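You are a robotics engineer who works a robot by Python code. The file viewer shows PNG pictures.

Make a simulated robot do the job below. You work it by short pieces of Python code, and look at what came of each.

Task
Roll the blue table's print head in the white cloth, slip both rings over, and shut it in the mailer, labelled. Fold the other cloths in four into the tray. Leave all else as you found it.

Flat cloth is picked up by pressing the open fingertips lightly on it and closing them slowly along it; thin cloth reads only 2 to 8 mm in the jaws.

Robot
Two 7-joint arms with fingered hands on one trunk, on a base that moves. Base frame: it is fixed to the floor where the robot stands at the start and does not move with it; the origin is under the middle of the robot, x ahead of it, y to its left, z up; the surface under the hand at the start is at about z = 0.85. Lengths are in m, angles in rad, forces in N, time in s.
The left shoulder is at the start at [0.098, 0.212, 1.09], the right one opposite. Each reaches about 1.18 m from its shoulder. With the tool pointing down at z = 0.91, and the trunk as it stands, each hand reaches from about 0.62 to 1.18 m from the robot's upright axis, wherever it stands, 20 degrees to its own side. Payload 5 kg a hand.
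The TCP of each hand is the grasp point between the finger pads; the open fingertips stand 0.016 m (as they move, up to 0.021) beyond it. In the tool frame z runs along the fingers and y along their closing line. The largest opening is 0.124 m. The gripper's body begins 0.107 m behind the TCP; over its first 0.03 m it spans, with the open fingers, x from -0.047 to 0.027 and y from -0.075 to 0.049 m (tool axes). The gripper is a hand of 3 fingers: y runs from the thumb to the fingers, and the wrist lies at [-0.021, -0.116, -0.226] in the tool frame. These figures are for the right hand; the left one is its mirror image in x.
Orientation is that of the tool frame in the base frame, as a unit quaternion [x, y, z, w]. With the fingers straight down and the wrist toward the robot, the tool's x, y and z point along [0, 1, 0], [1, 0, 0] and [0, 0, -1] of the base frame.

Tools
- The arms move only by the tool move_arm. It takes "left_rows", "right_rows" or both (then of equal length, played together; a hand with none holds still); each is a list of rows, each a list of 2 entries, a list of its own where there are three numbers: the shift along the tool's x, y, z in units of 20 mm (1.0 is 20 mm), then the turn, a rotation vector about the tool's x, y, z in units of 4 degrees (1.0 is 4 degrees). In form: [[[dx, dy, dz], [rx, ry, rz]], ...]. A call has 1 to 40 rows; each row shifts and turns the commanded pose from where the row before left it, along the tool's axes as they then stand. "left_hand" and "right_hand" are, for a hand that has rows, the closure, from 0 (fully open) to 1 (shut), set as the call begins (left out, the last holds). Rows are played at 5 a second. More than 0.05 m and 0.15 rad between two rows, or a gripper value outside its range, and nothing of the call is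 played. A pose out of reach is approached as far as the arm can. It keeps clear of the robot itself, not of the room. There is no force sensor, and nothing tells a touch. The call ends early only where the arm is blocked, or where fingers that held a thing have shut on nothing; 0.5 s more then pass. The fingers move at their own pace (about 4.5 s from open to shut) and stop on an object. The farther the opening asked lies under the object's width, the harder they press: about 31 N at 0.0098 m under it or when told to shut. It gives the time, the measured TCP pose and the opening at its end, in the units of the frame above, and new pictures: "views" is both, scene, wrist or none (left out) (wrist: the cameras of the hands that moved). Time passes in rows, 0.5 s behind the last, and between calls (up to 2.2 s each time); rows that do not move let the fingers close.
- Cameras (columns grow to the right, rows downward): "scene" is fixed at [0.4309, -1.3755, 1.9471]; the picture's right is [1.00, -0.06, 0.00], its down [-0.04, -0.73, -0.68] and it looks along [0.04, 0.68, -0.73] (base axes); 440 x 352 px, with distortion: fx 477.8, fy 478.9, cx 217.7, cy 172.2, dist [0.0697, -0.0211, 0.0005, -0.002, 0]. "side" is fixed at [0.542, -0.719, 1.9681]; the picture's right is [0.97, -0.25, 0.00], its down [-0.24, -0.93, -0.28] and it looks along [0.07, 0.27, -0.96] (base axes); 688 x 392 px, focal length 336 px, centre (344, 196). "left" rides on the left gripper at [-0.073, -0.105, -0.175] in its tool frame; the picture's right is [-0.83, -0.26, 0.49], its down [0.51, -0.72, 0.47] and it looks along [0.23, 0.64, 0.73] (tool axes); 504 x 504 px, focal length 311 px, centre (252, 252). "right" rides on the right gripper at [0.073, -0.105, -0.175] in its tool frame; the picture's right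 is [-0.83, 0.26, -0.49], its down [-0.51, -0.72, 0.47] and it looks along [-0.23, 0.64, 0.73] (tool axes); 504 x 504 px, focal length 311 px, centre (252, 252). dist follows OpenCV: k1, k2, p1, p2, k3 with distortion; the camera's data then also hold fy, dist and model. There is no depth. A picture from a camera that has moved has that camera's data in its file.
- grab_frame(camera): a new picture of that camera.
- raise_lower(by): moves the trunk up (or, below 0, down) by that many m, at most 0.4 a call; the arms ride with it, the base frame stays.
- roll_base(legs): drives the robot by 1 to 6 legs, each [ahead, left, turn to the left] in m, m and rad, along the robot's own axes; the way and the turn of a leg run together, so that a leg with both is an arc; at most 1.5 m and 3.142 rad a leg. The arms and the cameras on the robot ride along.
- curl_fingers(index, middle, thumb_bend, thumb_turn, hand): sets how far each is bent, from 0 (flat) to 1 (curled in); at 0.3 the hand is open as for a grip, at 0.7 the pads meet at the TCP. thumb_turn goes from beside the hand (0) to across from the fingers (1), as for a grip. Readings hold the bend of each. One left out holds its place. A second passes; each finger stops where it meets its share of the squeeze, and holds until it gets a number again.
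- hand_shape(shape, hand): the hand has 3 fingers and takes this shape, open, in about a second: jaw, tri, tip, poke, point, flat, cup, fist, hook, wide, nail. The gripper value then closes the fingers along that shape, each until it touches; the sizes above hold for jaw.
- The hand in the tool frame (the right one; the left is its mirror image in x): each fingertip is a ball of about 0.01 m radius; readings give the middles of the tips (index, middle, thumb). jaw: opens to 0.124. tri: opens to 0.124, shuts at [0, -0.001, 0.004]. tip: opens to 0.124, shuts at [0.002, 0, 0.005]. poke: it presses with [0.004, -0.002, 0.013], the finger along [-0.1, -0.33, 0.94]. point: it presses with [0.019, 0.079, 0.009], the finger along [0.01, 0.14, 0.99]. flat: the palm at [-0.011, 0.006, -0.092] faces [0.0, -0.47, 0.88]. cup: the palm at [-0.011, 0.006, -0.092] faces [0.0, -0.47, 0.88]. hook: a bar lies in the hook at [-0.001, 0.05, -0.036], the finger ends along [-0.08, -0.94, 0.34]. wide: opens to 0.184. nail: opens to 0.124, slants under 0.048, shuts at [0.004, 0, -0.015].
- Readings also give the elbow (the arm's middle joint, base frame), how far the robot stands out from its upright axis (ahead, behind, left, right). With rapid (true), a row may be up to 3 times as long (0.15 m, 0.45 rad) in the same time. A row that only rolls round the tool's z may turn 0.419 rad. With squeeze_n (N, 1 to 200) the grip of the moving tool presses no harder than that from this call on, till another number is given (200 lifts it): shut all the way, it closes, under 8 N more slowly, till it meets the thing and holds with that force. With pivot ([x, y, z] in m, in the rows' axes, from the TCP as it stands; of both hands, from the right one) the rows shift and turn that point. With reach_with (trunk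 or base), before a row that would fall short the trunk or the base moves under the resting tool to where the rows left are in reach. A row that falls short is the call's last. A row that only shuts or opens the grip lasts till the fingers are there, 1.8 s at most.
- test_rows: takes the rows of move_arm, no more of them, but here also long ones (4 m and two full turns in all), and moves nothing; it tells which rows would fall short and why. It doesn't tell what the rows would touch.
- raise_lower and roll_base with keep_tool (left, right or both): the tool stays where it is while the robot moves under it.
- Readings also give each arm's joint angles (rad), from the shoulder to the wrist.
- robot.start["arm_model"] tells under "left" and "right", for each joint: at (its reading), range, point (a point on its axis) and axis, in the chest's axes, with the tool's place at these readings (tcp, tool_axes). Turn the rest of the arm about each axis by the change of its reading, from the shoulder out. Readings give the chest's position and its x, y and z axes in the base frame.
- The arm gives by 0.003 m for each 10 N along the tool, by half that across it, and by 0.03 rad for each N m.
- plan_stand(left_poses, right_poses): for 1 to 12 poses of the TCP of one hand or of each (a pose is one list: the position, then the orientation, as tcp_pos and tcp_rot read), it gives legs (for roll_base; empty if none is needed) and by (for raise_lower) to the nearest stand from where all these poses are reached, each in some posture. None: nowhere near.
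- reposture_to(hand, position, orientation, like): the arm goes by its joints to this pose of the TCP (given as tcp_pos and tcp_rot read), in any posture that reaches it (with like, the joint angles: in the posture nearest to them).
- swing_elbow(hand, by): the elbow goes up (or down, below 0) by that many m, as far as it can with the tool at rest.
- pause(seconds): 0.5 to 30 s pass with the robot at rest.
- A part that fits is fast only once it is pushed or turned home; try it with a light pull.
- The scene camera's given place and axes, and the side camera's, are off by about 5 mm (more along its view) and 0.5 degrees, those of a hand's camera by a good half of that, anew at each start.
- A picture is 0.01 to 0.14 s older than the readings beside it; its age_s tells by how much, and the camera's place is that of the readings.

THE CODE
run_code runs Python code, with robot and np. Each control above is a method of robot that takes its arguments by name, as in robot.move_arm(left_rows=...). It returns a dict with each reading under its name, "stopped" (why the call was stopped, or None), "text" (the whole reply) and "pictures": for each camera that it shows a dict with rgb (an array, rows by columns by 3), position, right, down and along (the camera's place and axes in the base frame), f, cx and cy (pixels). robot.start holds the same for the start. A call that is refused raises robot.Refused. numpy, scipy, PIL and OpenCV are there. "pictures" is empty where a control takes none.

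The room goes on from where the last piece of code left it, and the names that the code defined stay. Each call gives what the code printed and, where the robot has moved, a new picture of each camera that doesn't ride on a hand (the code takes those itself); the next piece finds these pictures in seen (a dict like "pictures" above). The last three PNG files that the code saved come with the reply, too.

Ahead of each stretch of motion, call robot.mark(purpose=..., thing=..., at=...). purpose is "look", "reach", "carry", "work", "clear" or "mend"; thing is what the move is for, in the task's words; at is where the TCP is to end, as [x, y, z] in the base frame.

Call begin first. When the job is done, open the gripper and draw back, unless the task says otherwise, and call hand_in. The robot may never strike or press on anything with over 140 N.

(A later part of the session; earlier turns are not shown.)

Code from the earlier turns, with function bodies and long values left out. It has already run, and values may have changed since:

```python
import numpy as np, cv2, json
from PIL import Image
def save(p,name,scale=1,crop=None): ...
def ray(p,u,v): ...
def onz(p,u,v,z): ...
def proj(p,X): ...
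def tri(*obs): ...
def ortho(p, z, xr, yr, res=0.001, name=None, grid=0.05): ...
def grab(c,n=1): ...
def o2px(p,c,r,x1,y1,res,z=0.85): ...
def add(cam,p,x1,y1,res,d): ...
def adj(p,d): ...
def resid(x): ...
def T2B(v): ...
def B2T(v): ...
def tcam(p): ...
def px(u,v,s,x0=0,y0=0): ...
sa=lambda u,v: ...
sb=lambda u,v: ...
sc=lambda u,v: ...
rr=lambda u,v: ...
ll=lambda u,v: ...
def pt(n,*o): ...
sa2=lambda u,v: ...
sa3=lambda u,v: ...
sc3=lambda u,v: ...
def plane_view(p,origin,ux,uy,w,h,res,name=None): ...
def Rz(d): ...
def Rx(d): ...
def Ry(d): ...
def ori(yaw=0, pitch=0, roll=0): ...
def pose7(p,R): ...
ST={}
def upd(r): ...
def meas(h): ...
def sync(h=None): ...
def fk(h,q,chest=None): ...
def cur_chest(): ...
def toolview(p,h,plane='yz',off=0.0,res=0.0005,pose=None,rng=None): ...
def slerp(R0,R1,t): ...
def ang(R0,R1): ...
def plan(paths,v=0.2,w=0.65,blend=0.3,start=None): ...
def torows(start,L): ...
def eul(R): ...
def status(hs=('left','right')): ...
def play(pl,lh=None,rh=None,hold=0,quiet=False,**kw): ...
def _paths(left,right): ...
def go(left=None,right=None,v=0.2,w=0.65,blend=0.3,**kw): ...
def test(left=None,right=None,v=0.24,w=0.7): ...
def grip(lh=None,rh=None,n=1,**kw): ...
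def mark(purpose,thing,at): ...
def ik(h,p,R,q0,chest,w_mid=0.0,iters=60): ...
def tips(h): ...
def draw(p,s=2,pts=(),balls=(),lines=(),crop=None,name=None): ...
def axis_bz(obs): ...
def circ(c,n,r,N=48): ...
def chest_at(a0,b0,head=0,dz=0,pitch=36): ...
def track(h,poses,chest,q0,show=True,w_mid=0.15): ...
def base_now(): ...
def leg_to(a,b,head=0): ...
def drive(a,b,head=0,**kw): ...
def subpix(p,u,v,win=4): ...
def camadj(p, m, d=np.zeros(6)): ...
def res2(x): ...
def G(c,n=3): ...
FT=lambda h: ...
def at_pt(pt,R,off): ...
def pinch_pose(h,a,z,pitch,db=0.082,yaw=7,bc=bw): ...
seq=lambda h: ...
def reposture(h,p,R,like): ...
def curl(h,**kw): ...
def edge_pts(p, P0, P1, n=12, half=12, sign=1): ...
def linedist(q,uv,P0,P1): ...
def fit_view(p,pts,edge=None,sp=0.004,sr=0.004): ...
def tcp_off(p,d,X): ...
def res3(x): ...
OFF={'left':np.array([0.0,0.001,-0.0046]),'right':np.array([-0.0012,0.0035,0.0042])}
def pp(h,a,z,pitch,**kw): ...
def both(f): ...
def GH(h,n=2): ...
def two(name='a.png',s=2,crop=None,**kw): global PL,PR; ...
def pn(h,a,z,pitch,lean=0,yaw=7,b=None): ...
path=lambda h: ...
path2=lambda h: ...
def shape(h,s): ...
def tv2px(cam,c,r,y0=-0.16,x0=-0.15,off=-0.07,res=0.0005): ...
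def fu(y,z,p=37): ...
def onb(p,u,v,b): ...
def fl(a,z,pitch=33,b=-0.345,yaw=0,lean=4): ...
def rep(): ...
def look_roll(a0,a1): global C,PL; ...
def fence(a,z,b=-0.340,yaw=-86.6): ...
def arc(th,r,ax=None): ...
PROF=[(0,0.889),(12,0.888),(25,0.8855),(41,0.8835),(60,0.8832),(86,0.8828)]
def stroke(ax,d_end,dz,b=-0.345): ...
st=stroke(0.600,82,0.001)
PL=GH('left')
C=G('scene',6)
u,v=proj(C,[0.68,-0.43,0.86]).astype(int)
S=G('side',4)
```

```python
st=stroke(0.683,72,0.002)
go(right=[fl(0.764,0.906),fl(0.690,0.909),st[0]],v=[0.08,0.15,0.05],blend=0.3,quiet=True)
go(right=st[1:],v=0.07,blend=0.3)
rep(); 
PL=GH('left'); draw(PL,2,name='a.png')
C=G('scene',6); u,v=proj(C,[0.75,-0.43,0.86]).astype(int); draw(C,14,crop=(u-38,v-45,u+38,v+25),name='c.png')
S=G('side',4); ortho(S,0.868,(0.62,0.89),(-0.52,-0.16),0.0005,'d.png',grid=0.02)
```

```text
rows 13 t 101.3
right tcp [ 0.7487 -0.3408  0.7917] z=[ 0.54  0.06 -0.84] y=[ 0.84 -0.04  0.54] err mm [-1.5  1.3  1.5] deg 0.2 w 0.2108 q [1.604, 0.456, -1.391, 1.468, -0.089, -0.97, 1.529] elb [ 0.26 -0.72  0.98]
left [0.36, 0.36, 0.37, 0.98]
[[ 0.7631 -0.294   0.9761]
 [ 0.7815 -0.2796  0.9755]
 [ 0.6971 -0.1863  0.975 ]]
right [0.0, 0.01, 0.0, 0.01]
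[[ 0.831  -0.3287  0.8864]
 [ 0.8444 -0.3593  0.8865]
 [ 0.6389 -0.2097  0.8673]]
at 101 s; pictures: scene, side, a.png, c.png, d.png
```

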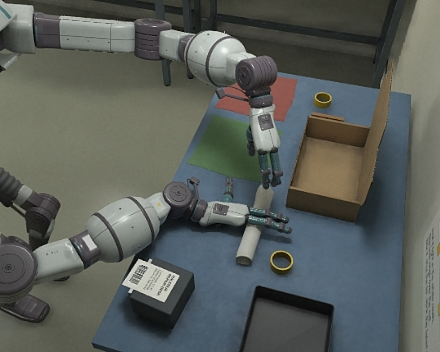

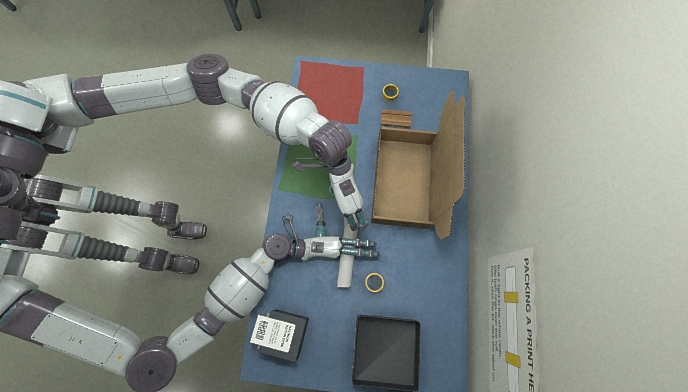

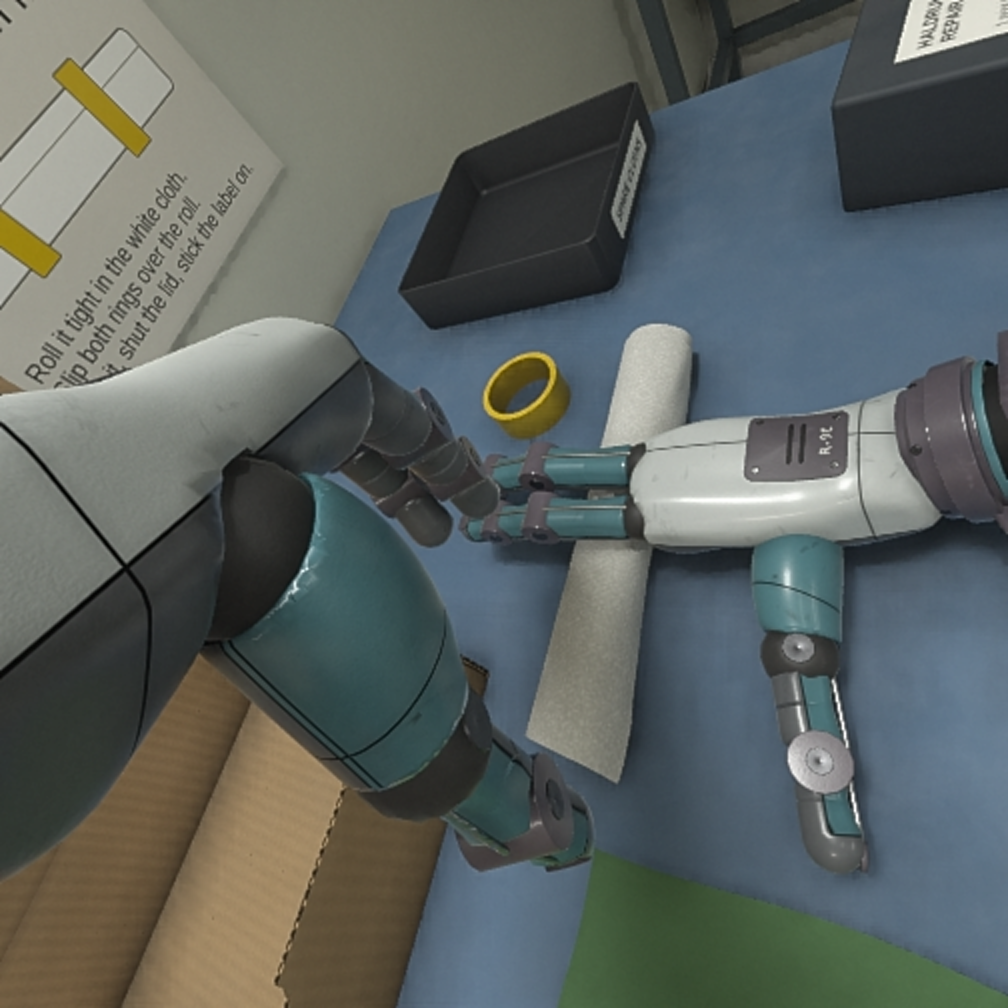

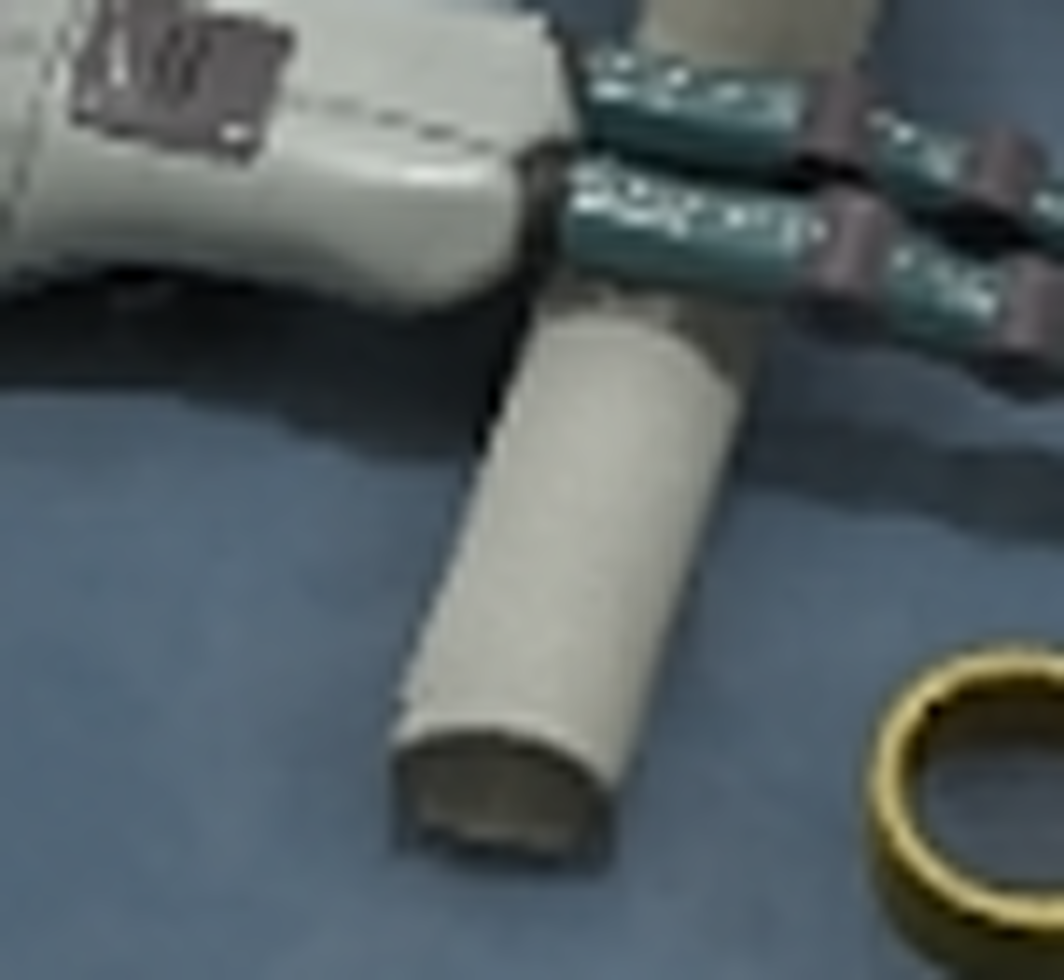

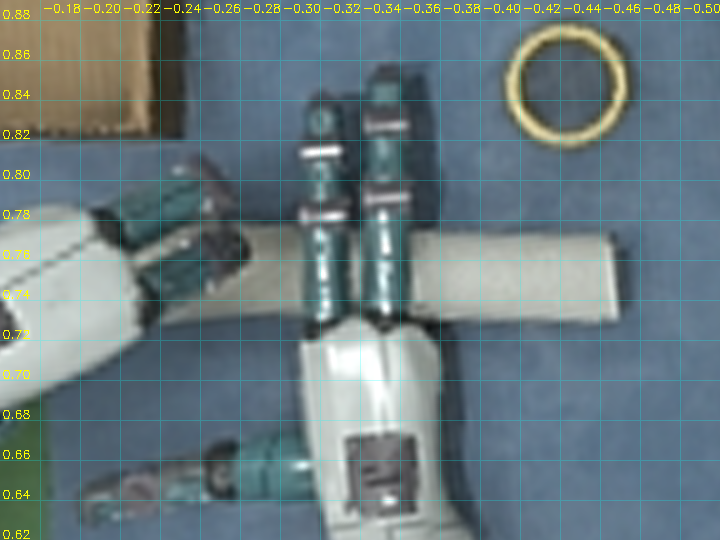

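```python
def tp(h,p,R): return (np.array(p,float)-OFF[h],R)
mark('reach','rolled print head',[0.753,-0.336,0.872])
pL=[tp('left',[0.66,-0.08,1.02],ori(-35)),tp('left',[0.60,0.025,1.02],ori(-15)),tp('left',[0.60,0.025,1.02],ori(-15))]
pR=[fl(0.828,0.925),tp('right',[0.75,-0.338,0.90],ori(0,20)),tp('right',[0.753,-0.338,0.945],ori(0,8))]
test(left=pL,right=pR)
go(left=pL,right=pR,v=0.2,lh=0.3)
shape('right','jaw')
PR=GH('right'); draw(PR,2,name='a.png')
ortho(PR,0.869,(0.68,0.82),(-0.49,-0.18),0.0003,'b.png',grid=0.01)
```

```text
test(8 rows, step 1): every row is in reach
left fingertips at the last pose, as now bent (base frame): [[0.617, -0.23, 1.02], [0.631, -0.21, 1.02], [0.52, -0.151, 1.02]]
right fingertips at the last pose, as now bent (base frame): [[0.699, -0.607, 0.988], [0.7, -0.64, 0.984], [0.566, -0.432, 1.044]]
rows 11 t 104.2
left tcp [0.6009 0.0242 1.0237] z=[ 0.01  0.   -1.  ] y=[ 0.97 -0.26  0.01] err mm [ 0.9  0.2 -0.9] deg 0.4 w 0.0864 q [1.843, 1.072, -1.079, 1.721, 1.258, -1.227, 0.353] elb [0.12 0.29 1.13]
right tcp [ 0.7534 -0.3406  0.942 ] z=[ 0.14 -0.   -0.99] y=[0.99 0.   0.14] err mm [-0.8  0.9  1.2] deg 0.1 w 0.2108 q [1.904, 0.396, -1.318, 1.368, 0.7, -1.236, 1.004] elb [ 0.32 -0.69  1.1 ]
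right jaw None [0.28, 0.29, 0.27, 0.97] [[0.0081, 0.0737, 0.0021], [-0.0155, 0.075, 0.0047], [0.0099, -0.0745, 0.0025]] 0.1228
at 105 s; pictures: scene, side, a.png, b.png
```

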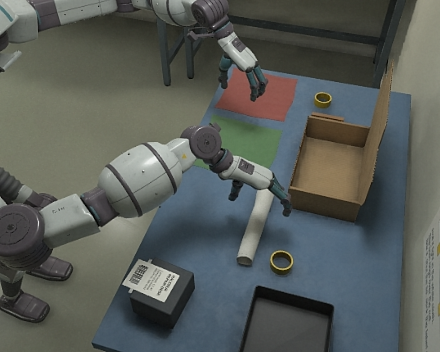

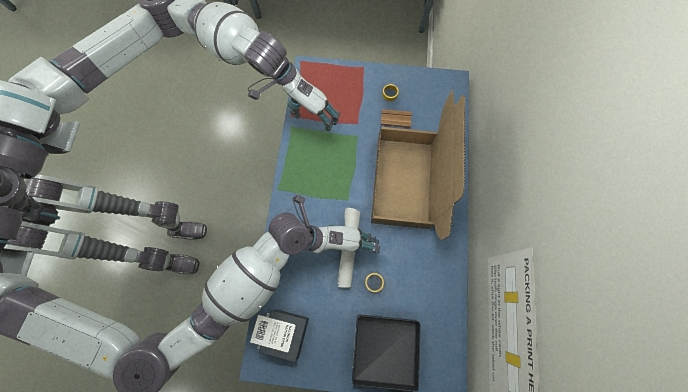

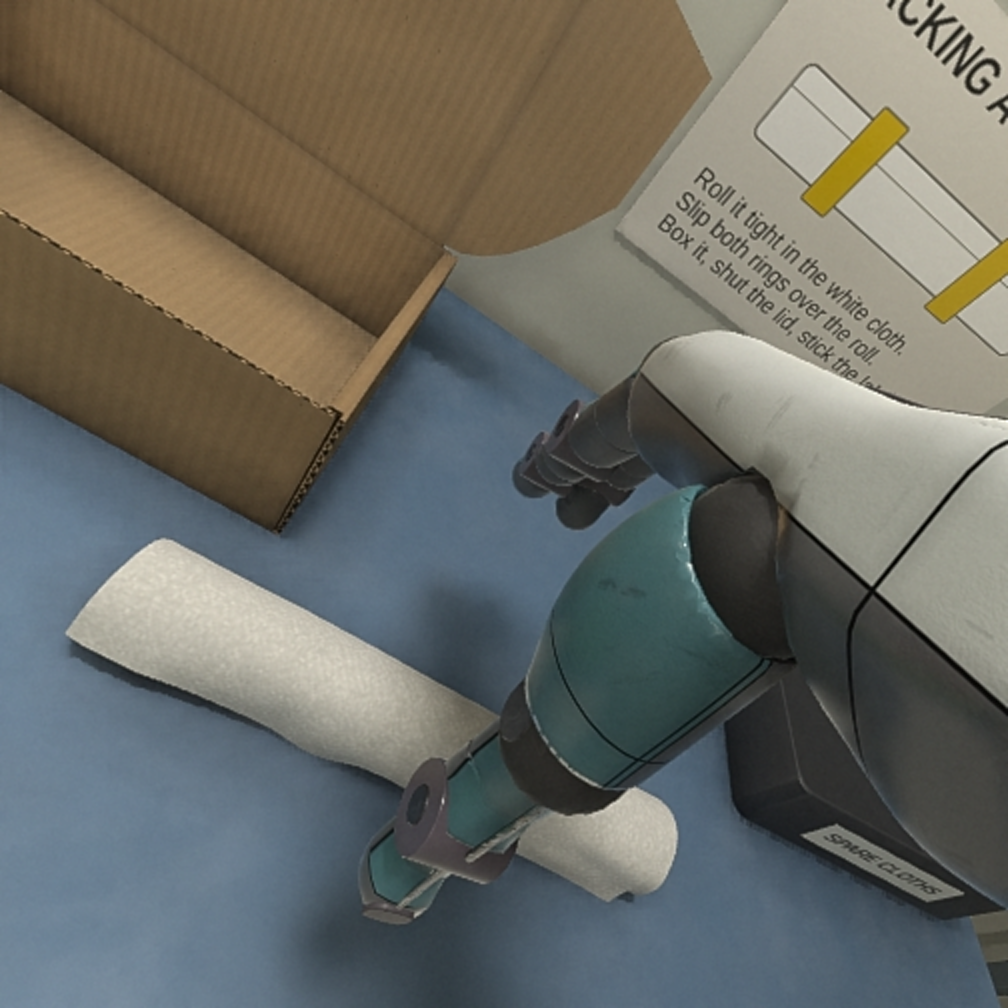

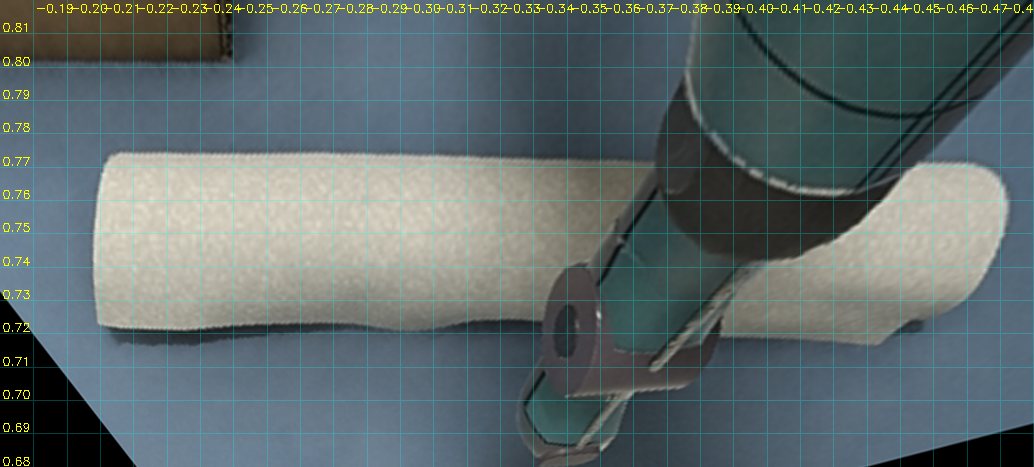

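```python
def refit(h,pts,s=2,edge=None,show=True):
    p=G(h,2); d,c=fit_view(p,{k:px(*v,s) for k,v in pts.items()},edge,sr=0.003)
    o=tcp_off(p,d,meas(h)[0]); print(h,'offset mm',np.round(o*1000,1),'rot',np.round(d[3:]*1000,1),'cost %.1f'%c); return o,camadj(p,np.zeros(6),d)
o,q=refit('right',dict(bNRb=(278,533),bNRt=(338,412)))
S=G('side',6); C=G('scene',6)
a=ortho(S,0.869,(0.68,0.82),(-0.49,-0.18),0.0003,grid=0.01); b=ortho(q,0.869,(0.68,0.82),(-0.49,-0.18),0.0003,grid=0.01)
Image.fromarray(np.vstack([a,b])).save('b.png')
u,v=proj(C,[0.75,-0.43,0.86]).astype(int); draw(C,14,crop=(u-38,v-45,u+38,v+25),name='c.png')
```

```text
right offset mm [3.5 2.  3.6] rot [ 0.7 -0.6  0.2] cost 1.1
at 105 s; pictures: b.png, c.png
```

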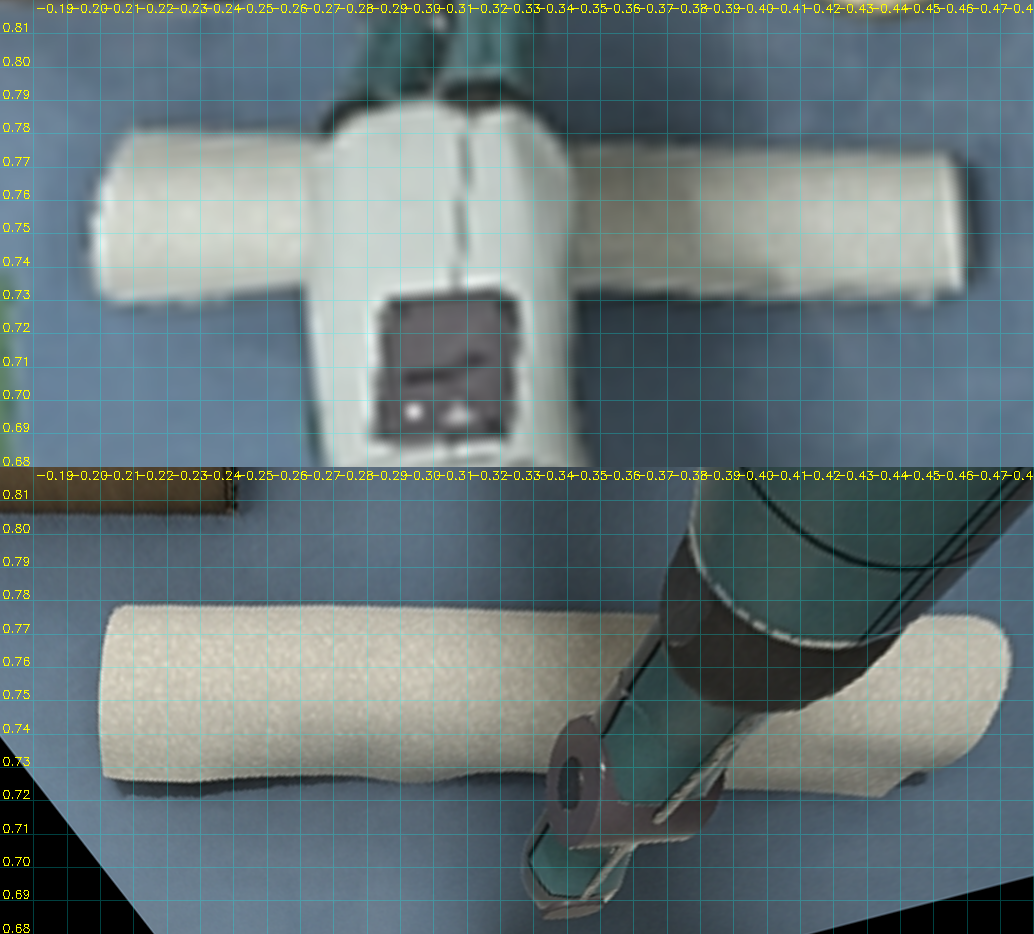

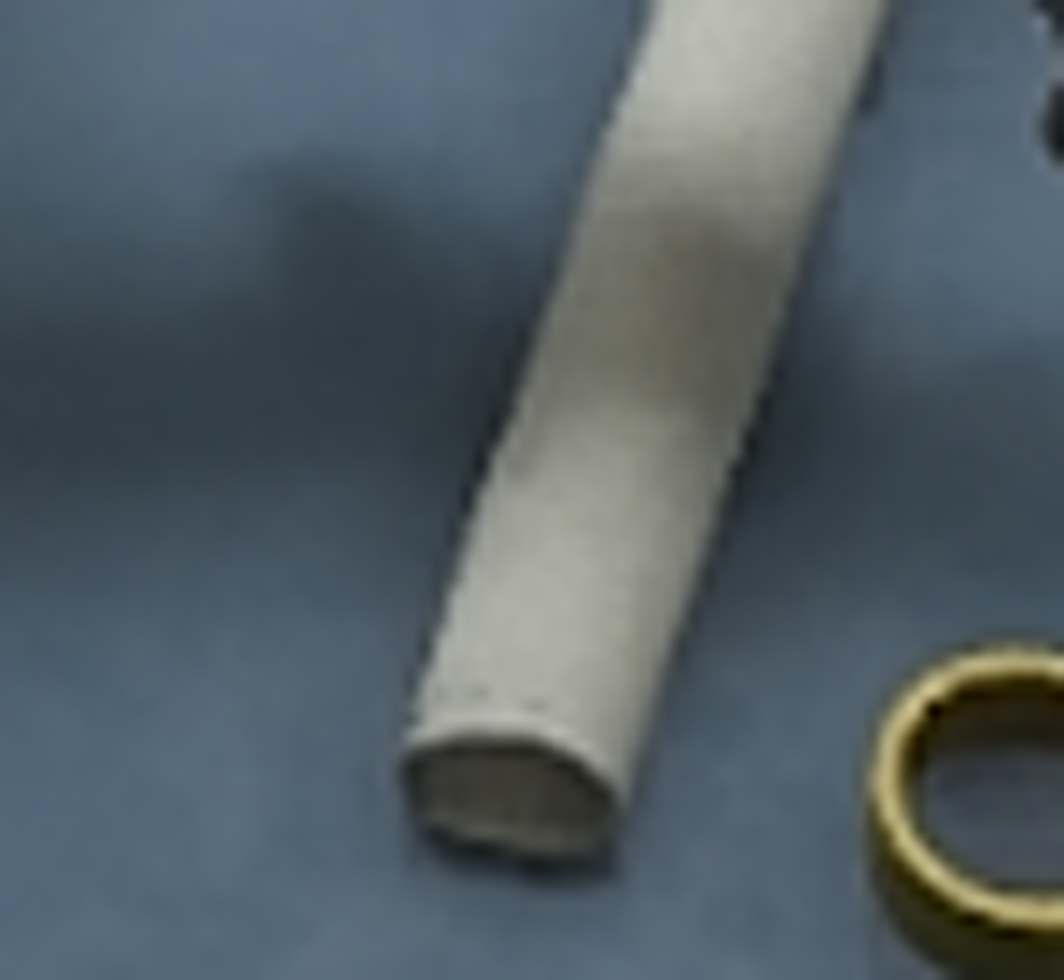

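```python
OFF['right']=np.array([0.0035,0.002,0.0036])
def gp(h,c,R,off=(0,0,0.004)):
    p,R=at_pt(c,R,np.array(off,float)); return p-OFF[h],R
Rg=ori(-1,10)
go(right=[gp('right',[0.7555,-0.335,0.91],Rg),gp('right',[0.7555,-0.335,0.8685],Rg)],v=0.05,rh=0.42)
grip(rh=1.0,squeeze_n=25); print(ST['right_fingertips'])
mark('carry','rolled print head',[0.70,-0.33,1.0])
go(right=[gp('right',[0.7555,-0.335,0.90],Rg),gp('right',[0.70,-0.335,0.98],ori(-1,0))],v=[0.08,0.15])
PR=GH('right'); draw(PR,2,name='a.png')
C=G('scene',6); u,v=proj(C,[0.70,-0.35,0.98]).astype(int); draw(C,10,crop=(u-55,v-55,u+55,v+55),name='c.png')
PL=GH('left'); draw(PL,2,name='b.png')
```

```text
rows 9 t 107.4
right tcp [ 0.7497 -0.3361  0.8709] z=[ 0.17 -0.   -0.99] y=[ 0.98 -0.02  0.17] err mm [-1.6  0.9  2.1] deg 0.1 w 0.0712 q [1.836, 0.394, -1.372, 1.37, 0.593, -1.168, 1.103] elb [ 0.31 -0.69  1.07]
rows 1 t 109.8
right tcp [ 0.7503 -0.3364  0.8704] z=[ 0.17 -0.   -0.98] y=[ 0.98 -0.02  0.17] err mm [-1.   0.6  1.6] deg 0.0 w 0.0262 q [1.834, 0.394, -1.374, 1.372, 0.59, -1.166, 1.107] elb [ 0.31 -0.69  1.07]
[[0.0085, 0.0208, 0.0063], [-0.0158, 0.0217, 0.0045], [0.0, -0.0339, 0.0049]]
rows 7 t 111.8
right tcp [ 0.6953 -0.3357  0.9811] z=[ 0. -0. -1.] y=[ 1.   -0.01  0.  ] err mm [-1.2  1.3  0.7] deg 0.3 w 0.0076 q [1.958, 0.419, -1.295, 1.466, 0.853, -1.419, 1.012] elb [ 0.32 -0.71  1.13]
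at 114 s; pictures: scene, side, a.png, c.png, b.png
```

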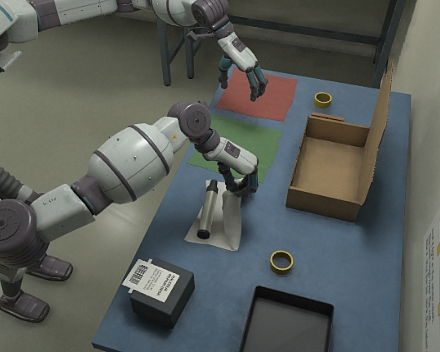

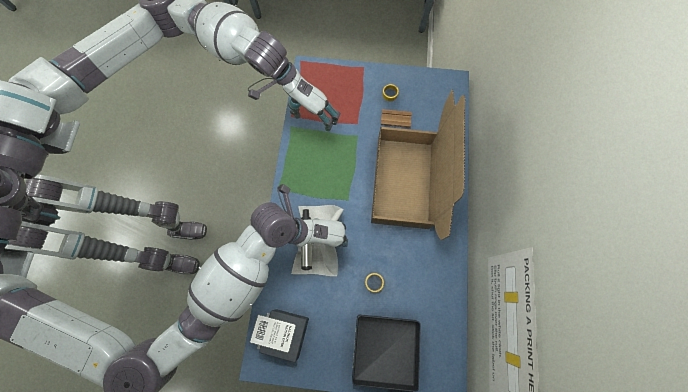

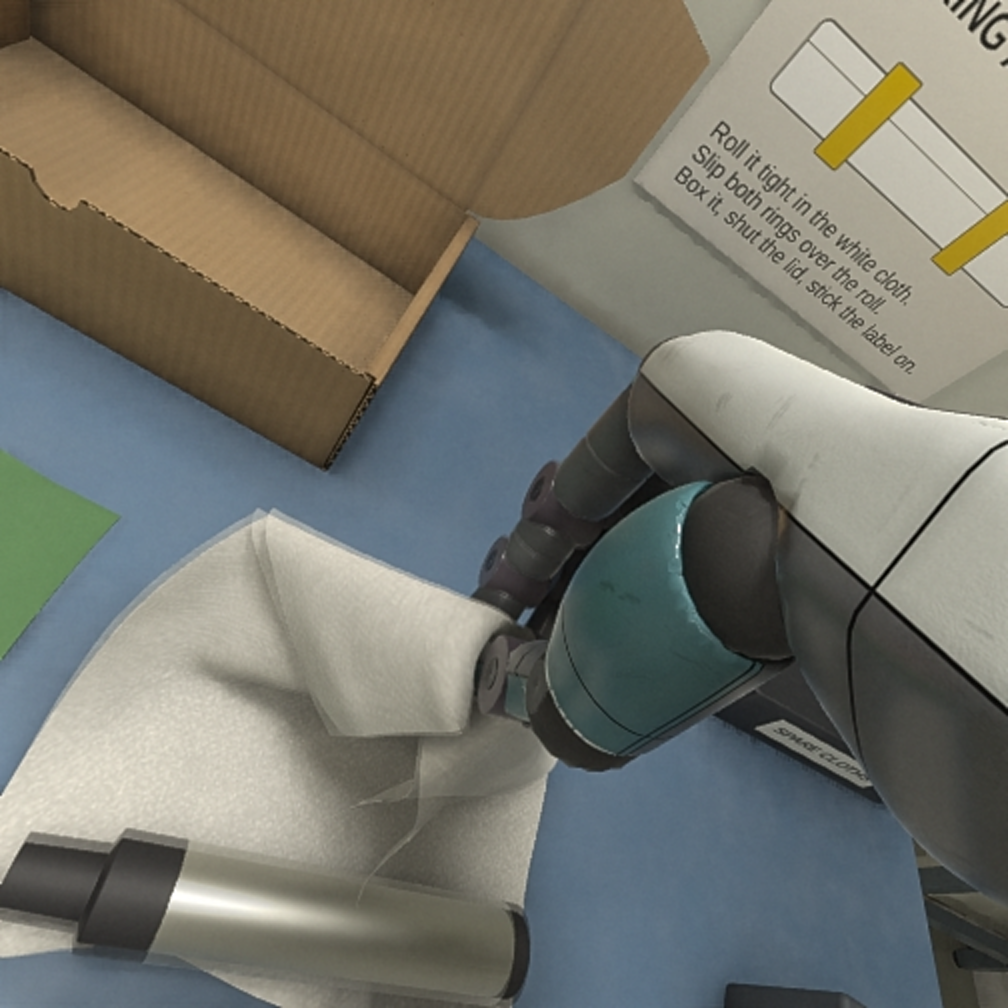

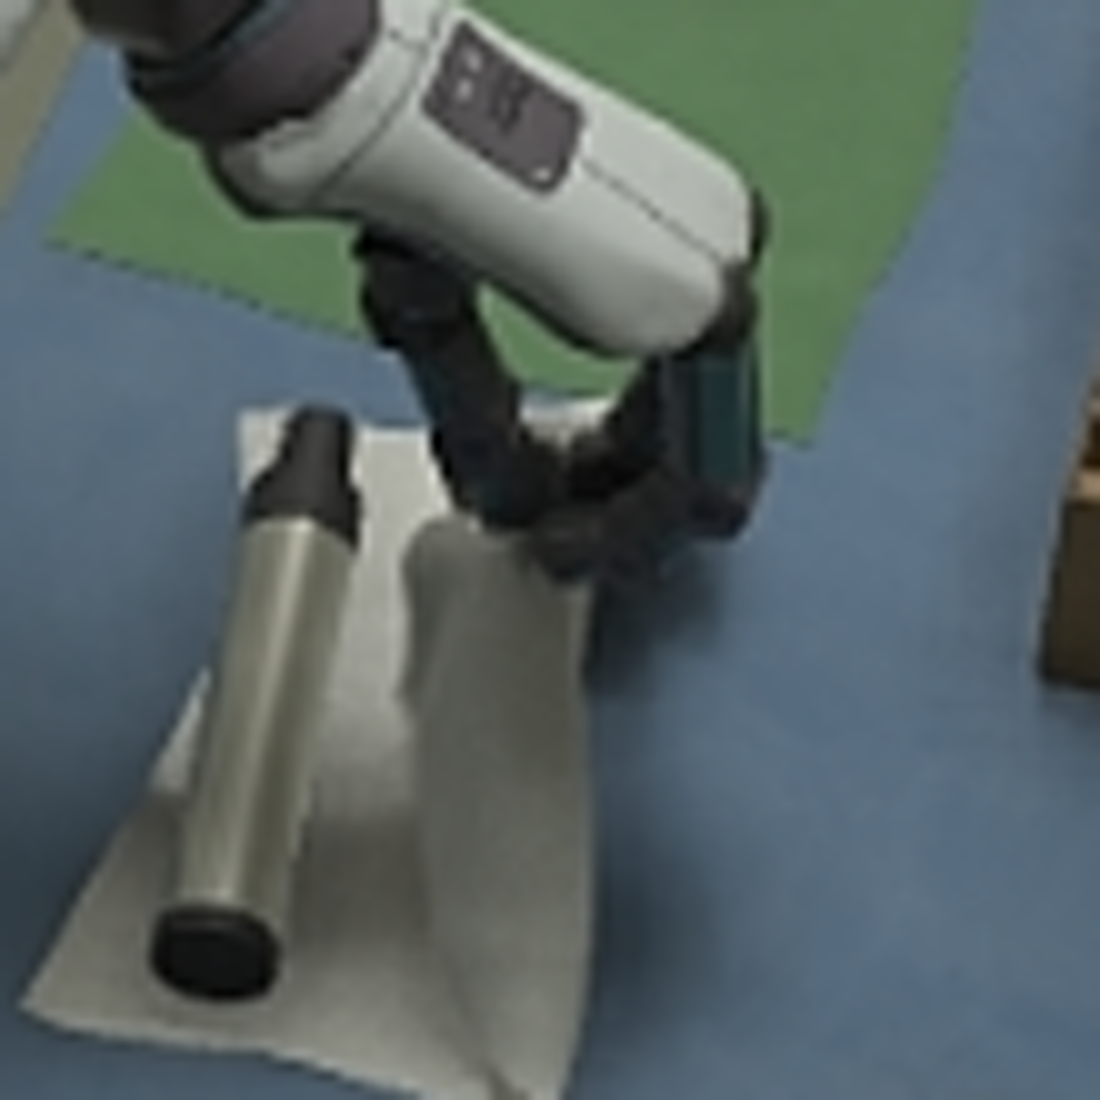

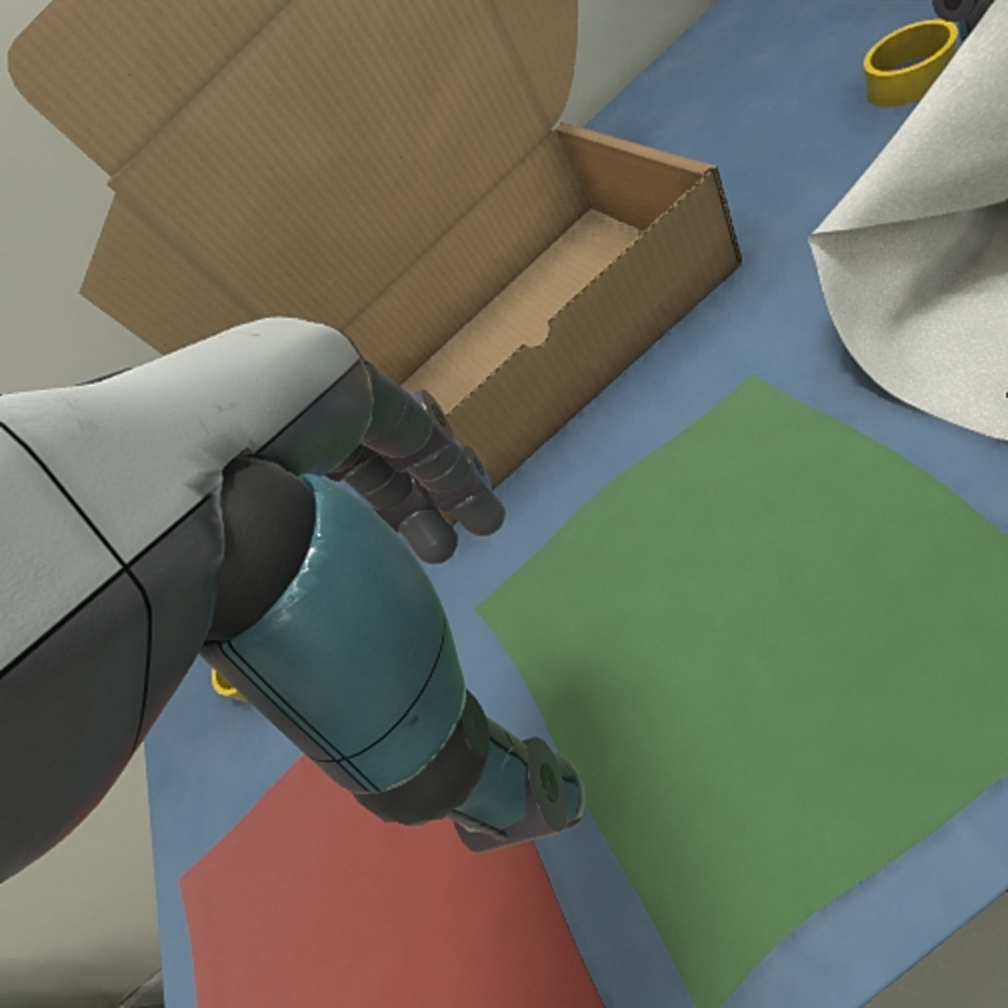

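```python
S=G('side',6); ortho(S,0.855,(0.46,0.90),(-0.56,-0.12),0.0005,'b.png',grid=0.02)
PR=GH('right'); draw(PR,2,name='a.png')
C=G('scene',6); save(C,'c.png',8,(160,140,290,270))
print(ST['right_fingertips'],ST['right_bend'])
```

```text
[[0.0083, 0.0069, 0.0037], [-0.0154, 0.0078, 0.0028], [-0.0014, -0.01, 0.0009]] [0.71, 0.71, 0.66, 1.0]
at 114 s; pictures: b.png, a.png, c.png
```

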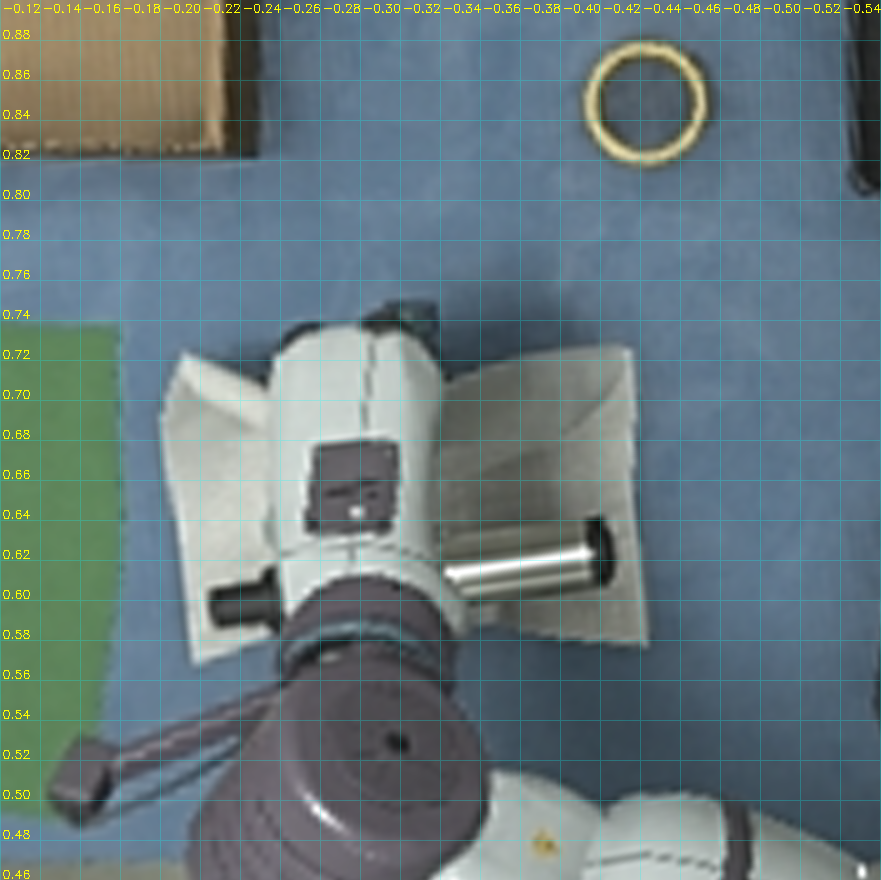

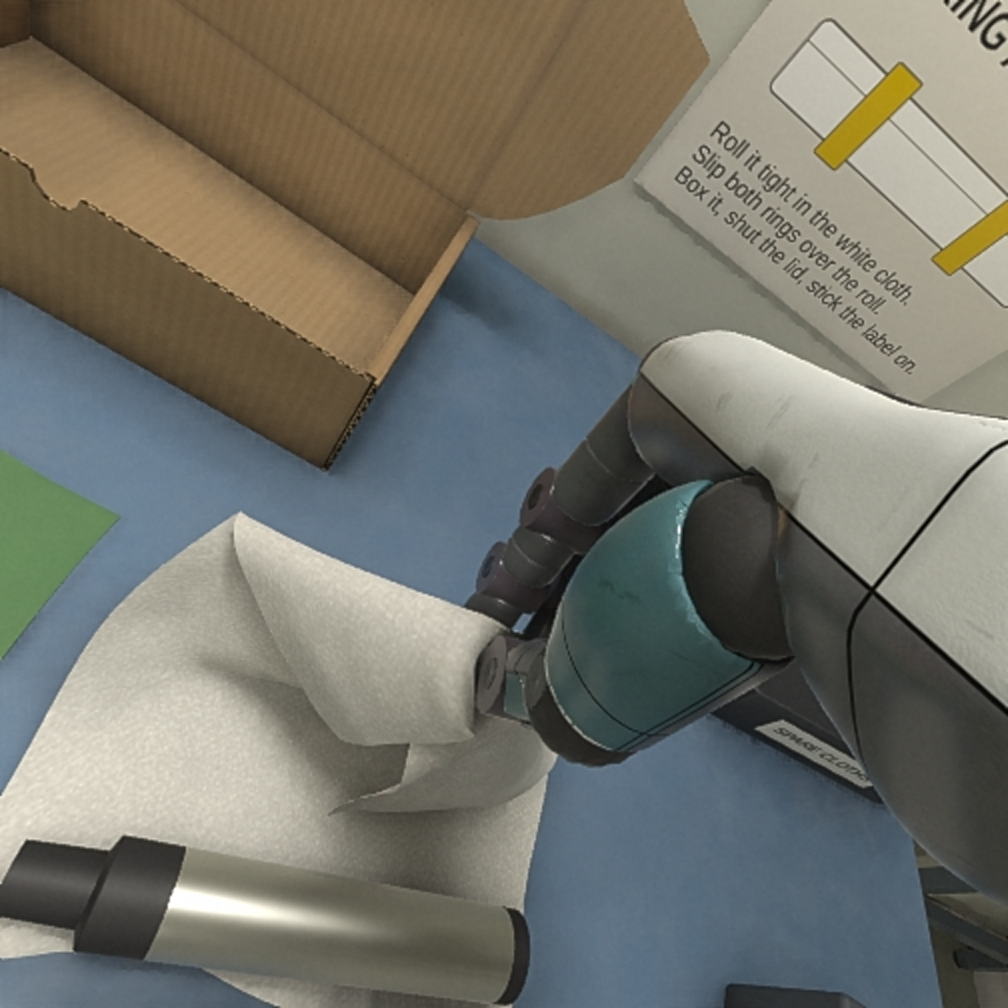

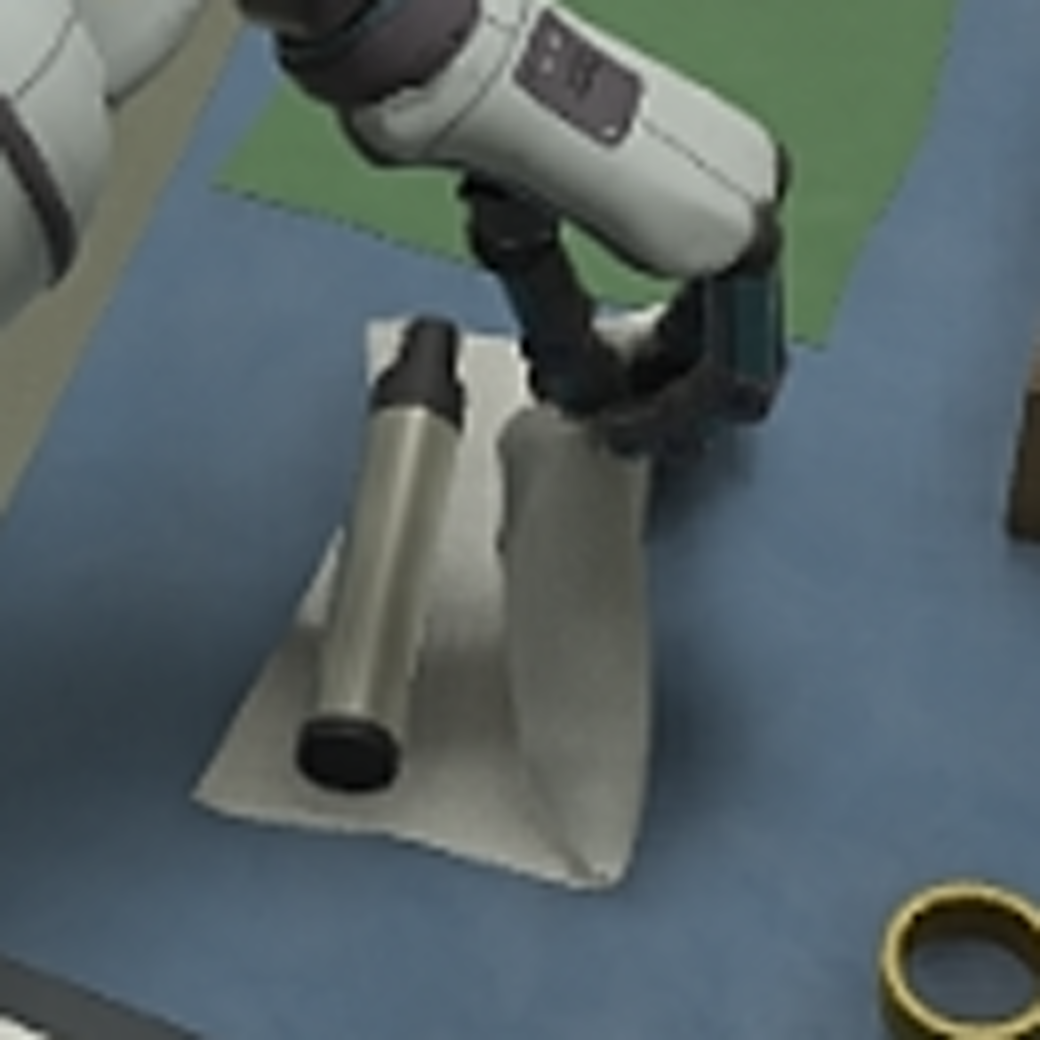

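```python
mark('mend','white cloth',[0.81,-0.335,0.885])
go(right=[gp('right',[0.76,-0.335,0.955],ori(0,-12)),gp('right',[0.812,-0.335,0.895],ori(0,-22))],v=0.12)
grip(rh=0.6)
go(right=[gp('right',[0.835,-0.335,0.915],ori(0,-18)),gp('right',[0.80,-0.38,0.99],ori(3,-10)),gp('right',[0.66,-0.50,1.03],ori(7,-5))],v=0.15)
S=G('side',6); ortho(S,0.852,(0.46,0.92),(-0.56,-0.12),0.0005,'b.png',grid=0.02)
PR=GH('right'); draw(PR,2,name='a.png')
C=G('scene',6); save(C,'c.png',8,(170,140,310,280))
```

```text
rows 8 t 117.3
right tcp [ 0.8021 -0.3377  0.9022] z=[-0.36 -0.   -0.93] y=[ 0.93 -0.   -0.36] err mm [-7.9 -0.7  7.1] deg 1.0 w 0.0 q [2.035, -0.127, -1.038, 0.175, 0.942, -1.318, 0.29] elb [ 0.34 -0.45  1.17]
rows 1 t 119.3
right tcp [ 0.8013 -0.3365  0.9003] z=[-0.36 -0.   -0.93] y=[ 0.93 -0.   -0.36] err mm [-8.7  0.5  5.2] deg 0.9 w 0.0484 q [2.035, -0.138, -1.019, 0.155, 0.925, -1.311, 0.281] elb [ 0.34 -0.45  1.17]
rows 12 t 123.8
right tcp [ 0.6461 -0.5013  1.0336] z=[-0.07 -0.01 -1.  ] y=[ 0.99  0.12 -0.07] err mm [-10.8   0.6   3.2] deg 1.1 w 0.0484 q [1.585, 0.45, -0.538, 1.63, 0.672, -1.784, 0.433] elb [ 0.27 -0.73  0.99]
at 124 s; pictures: scene, side, b.png, a.png, c.png
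```

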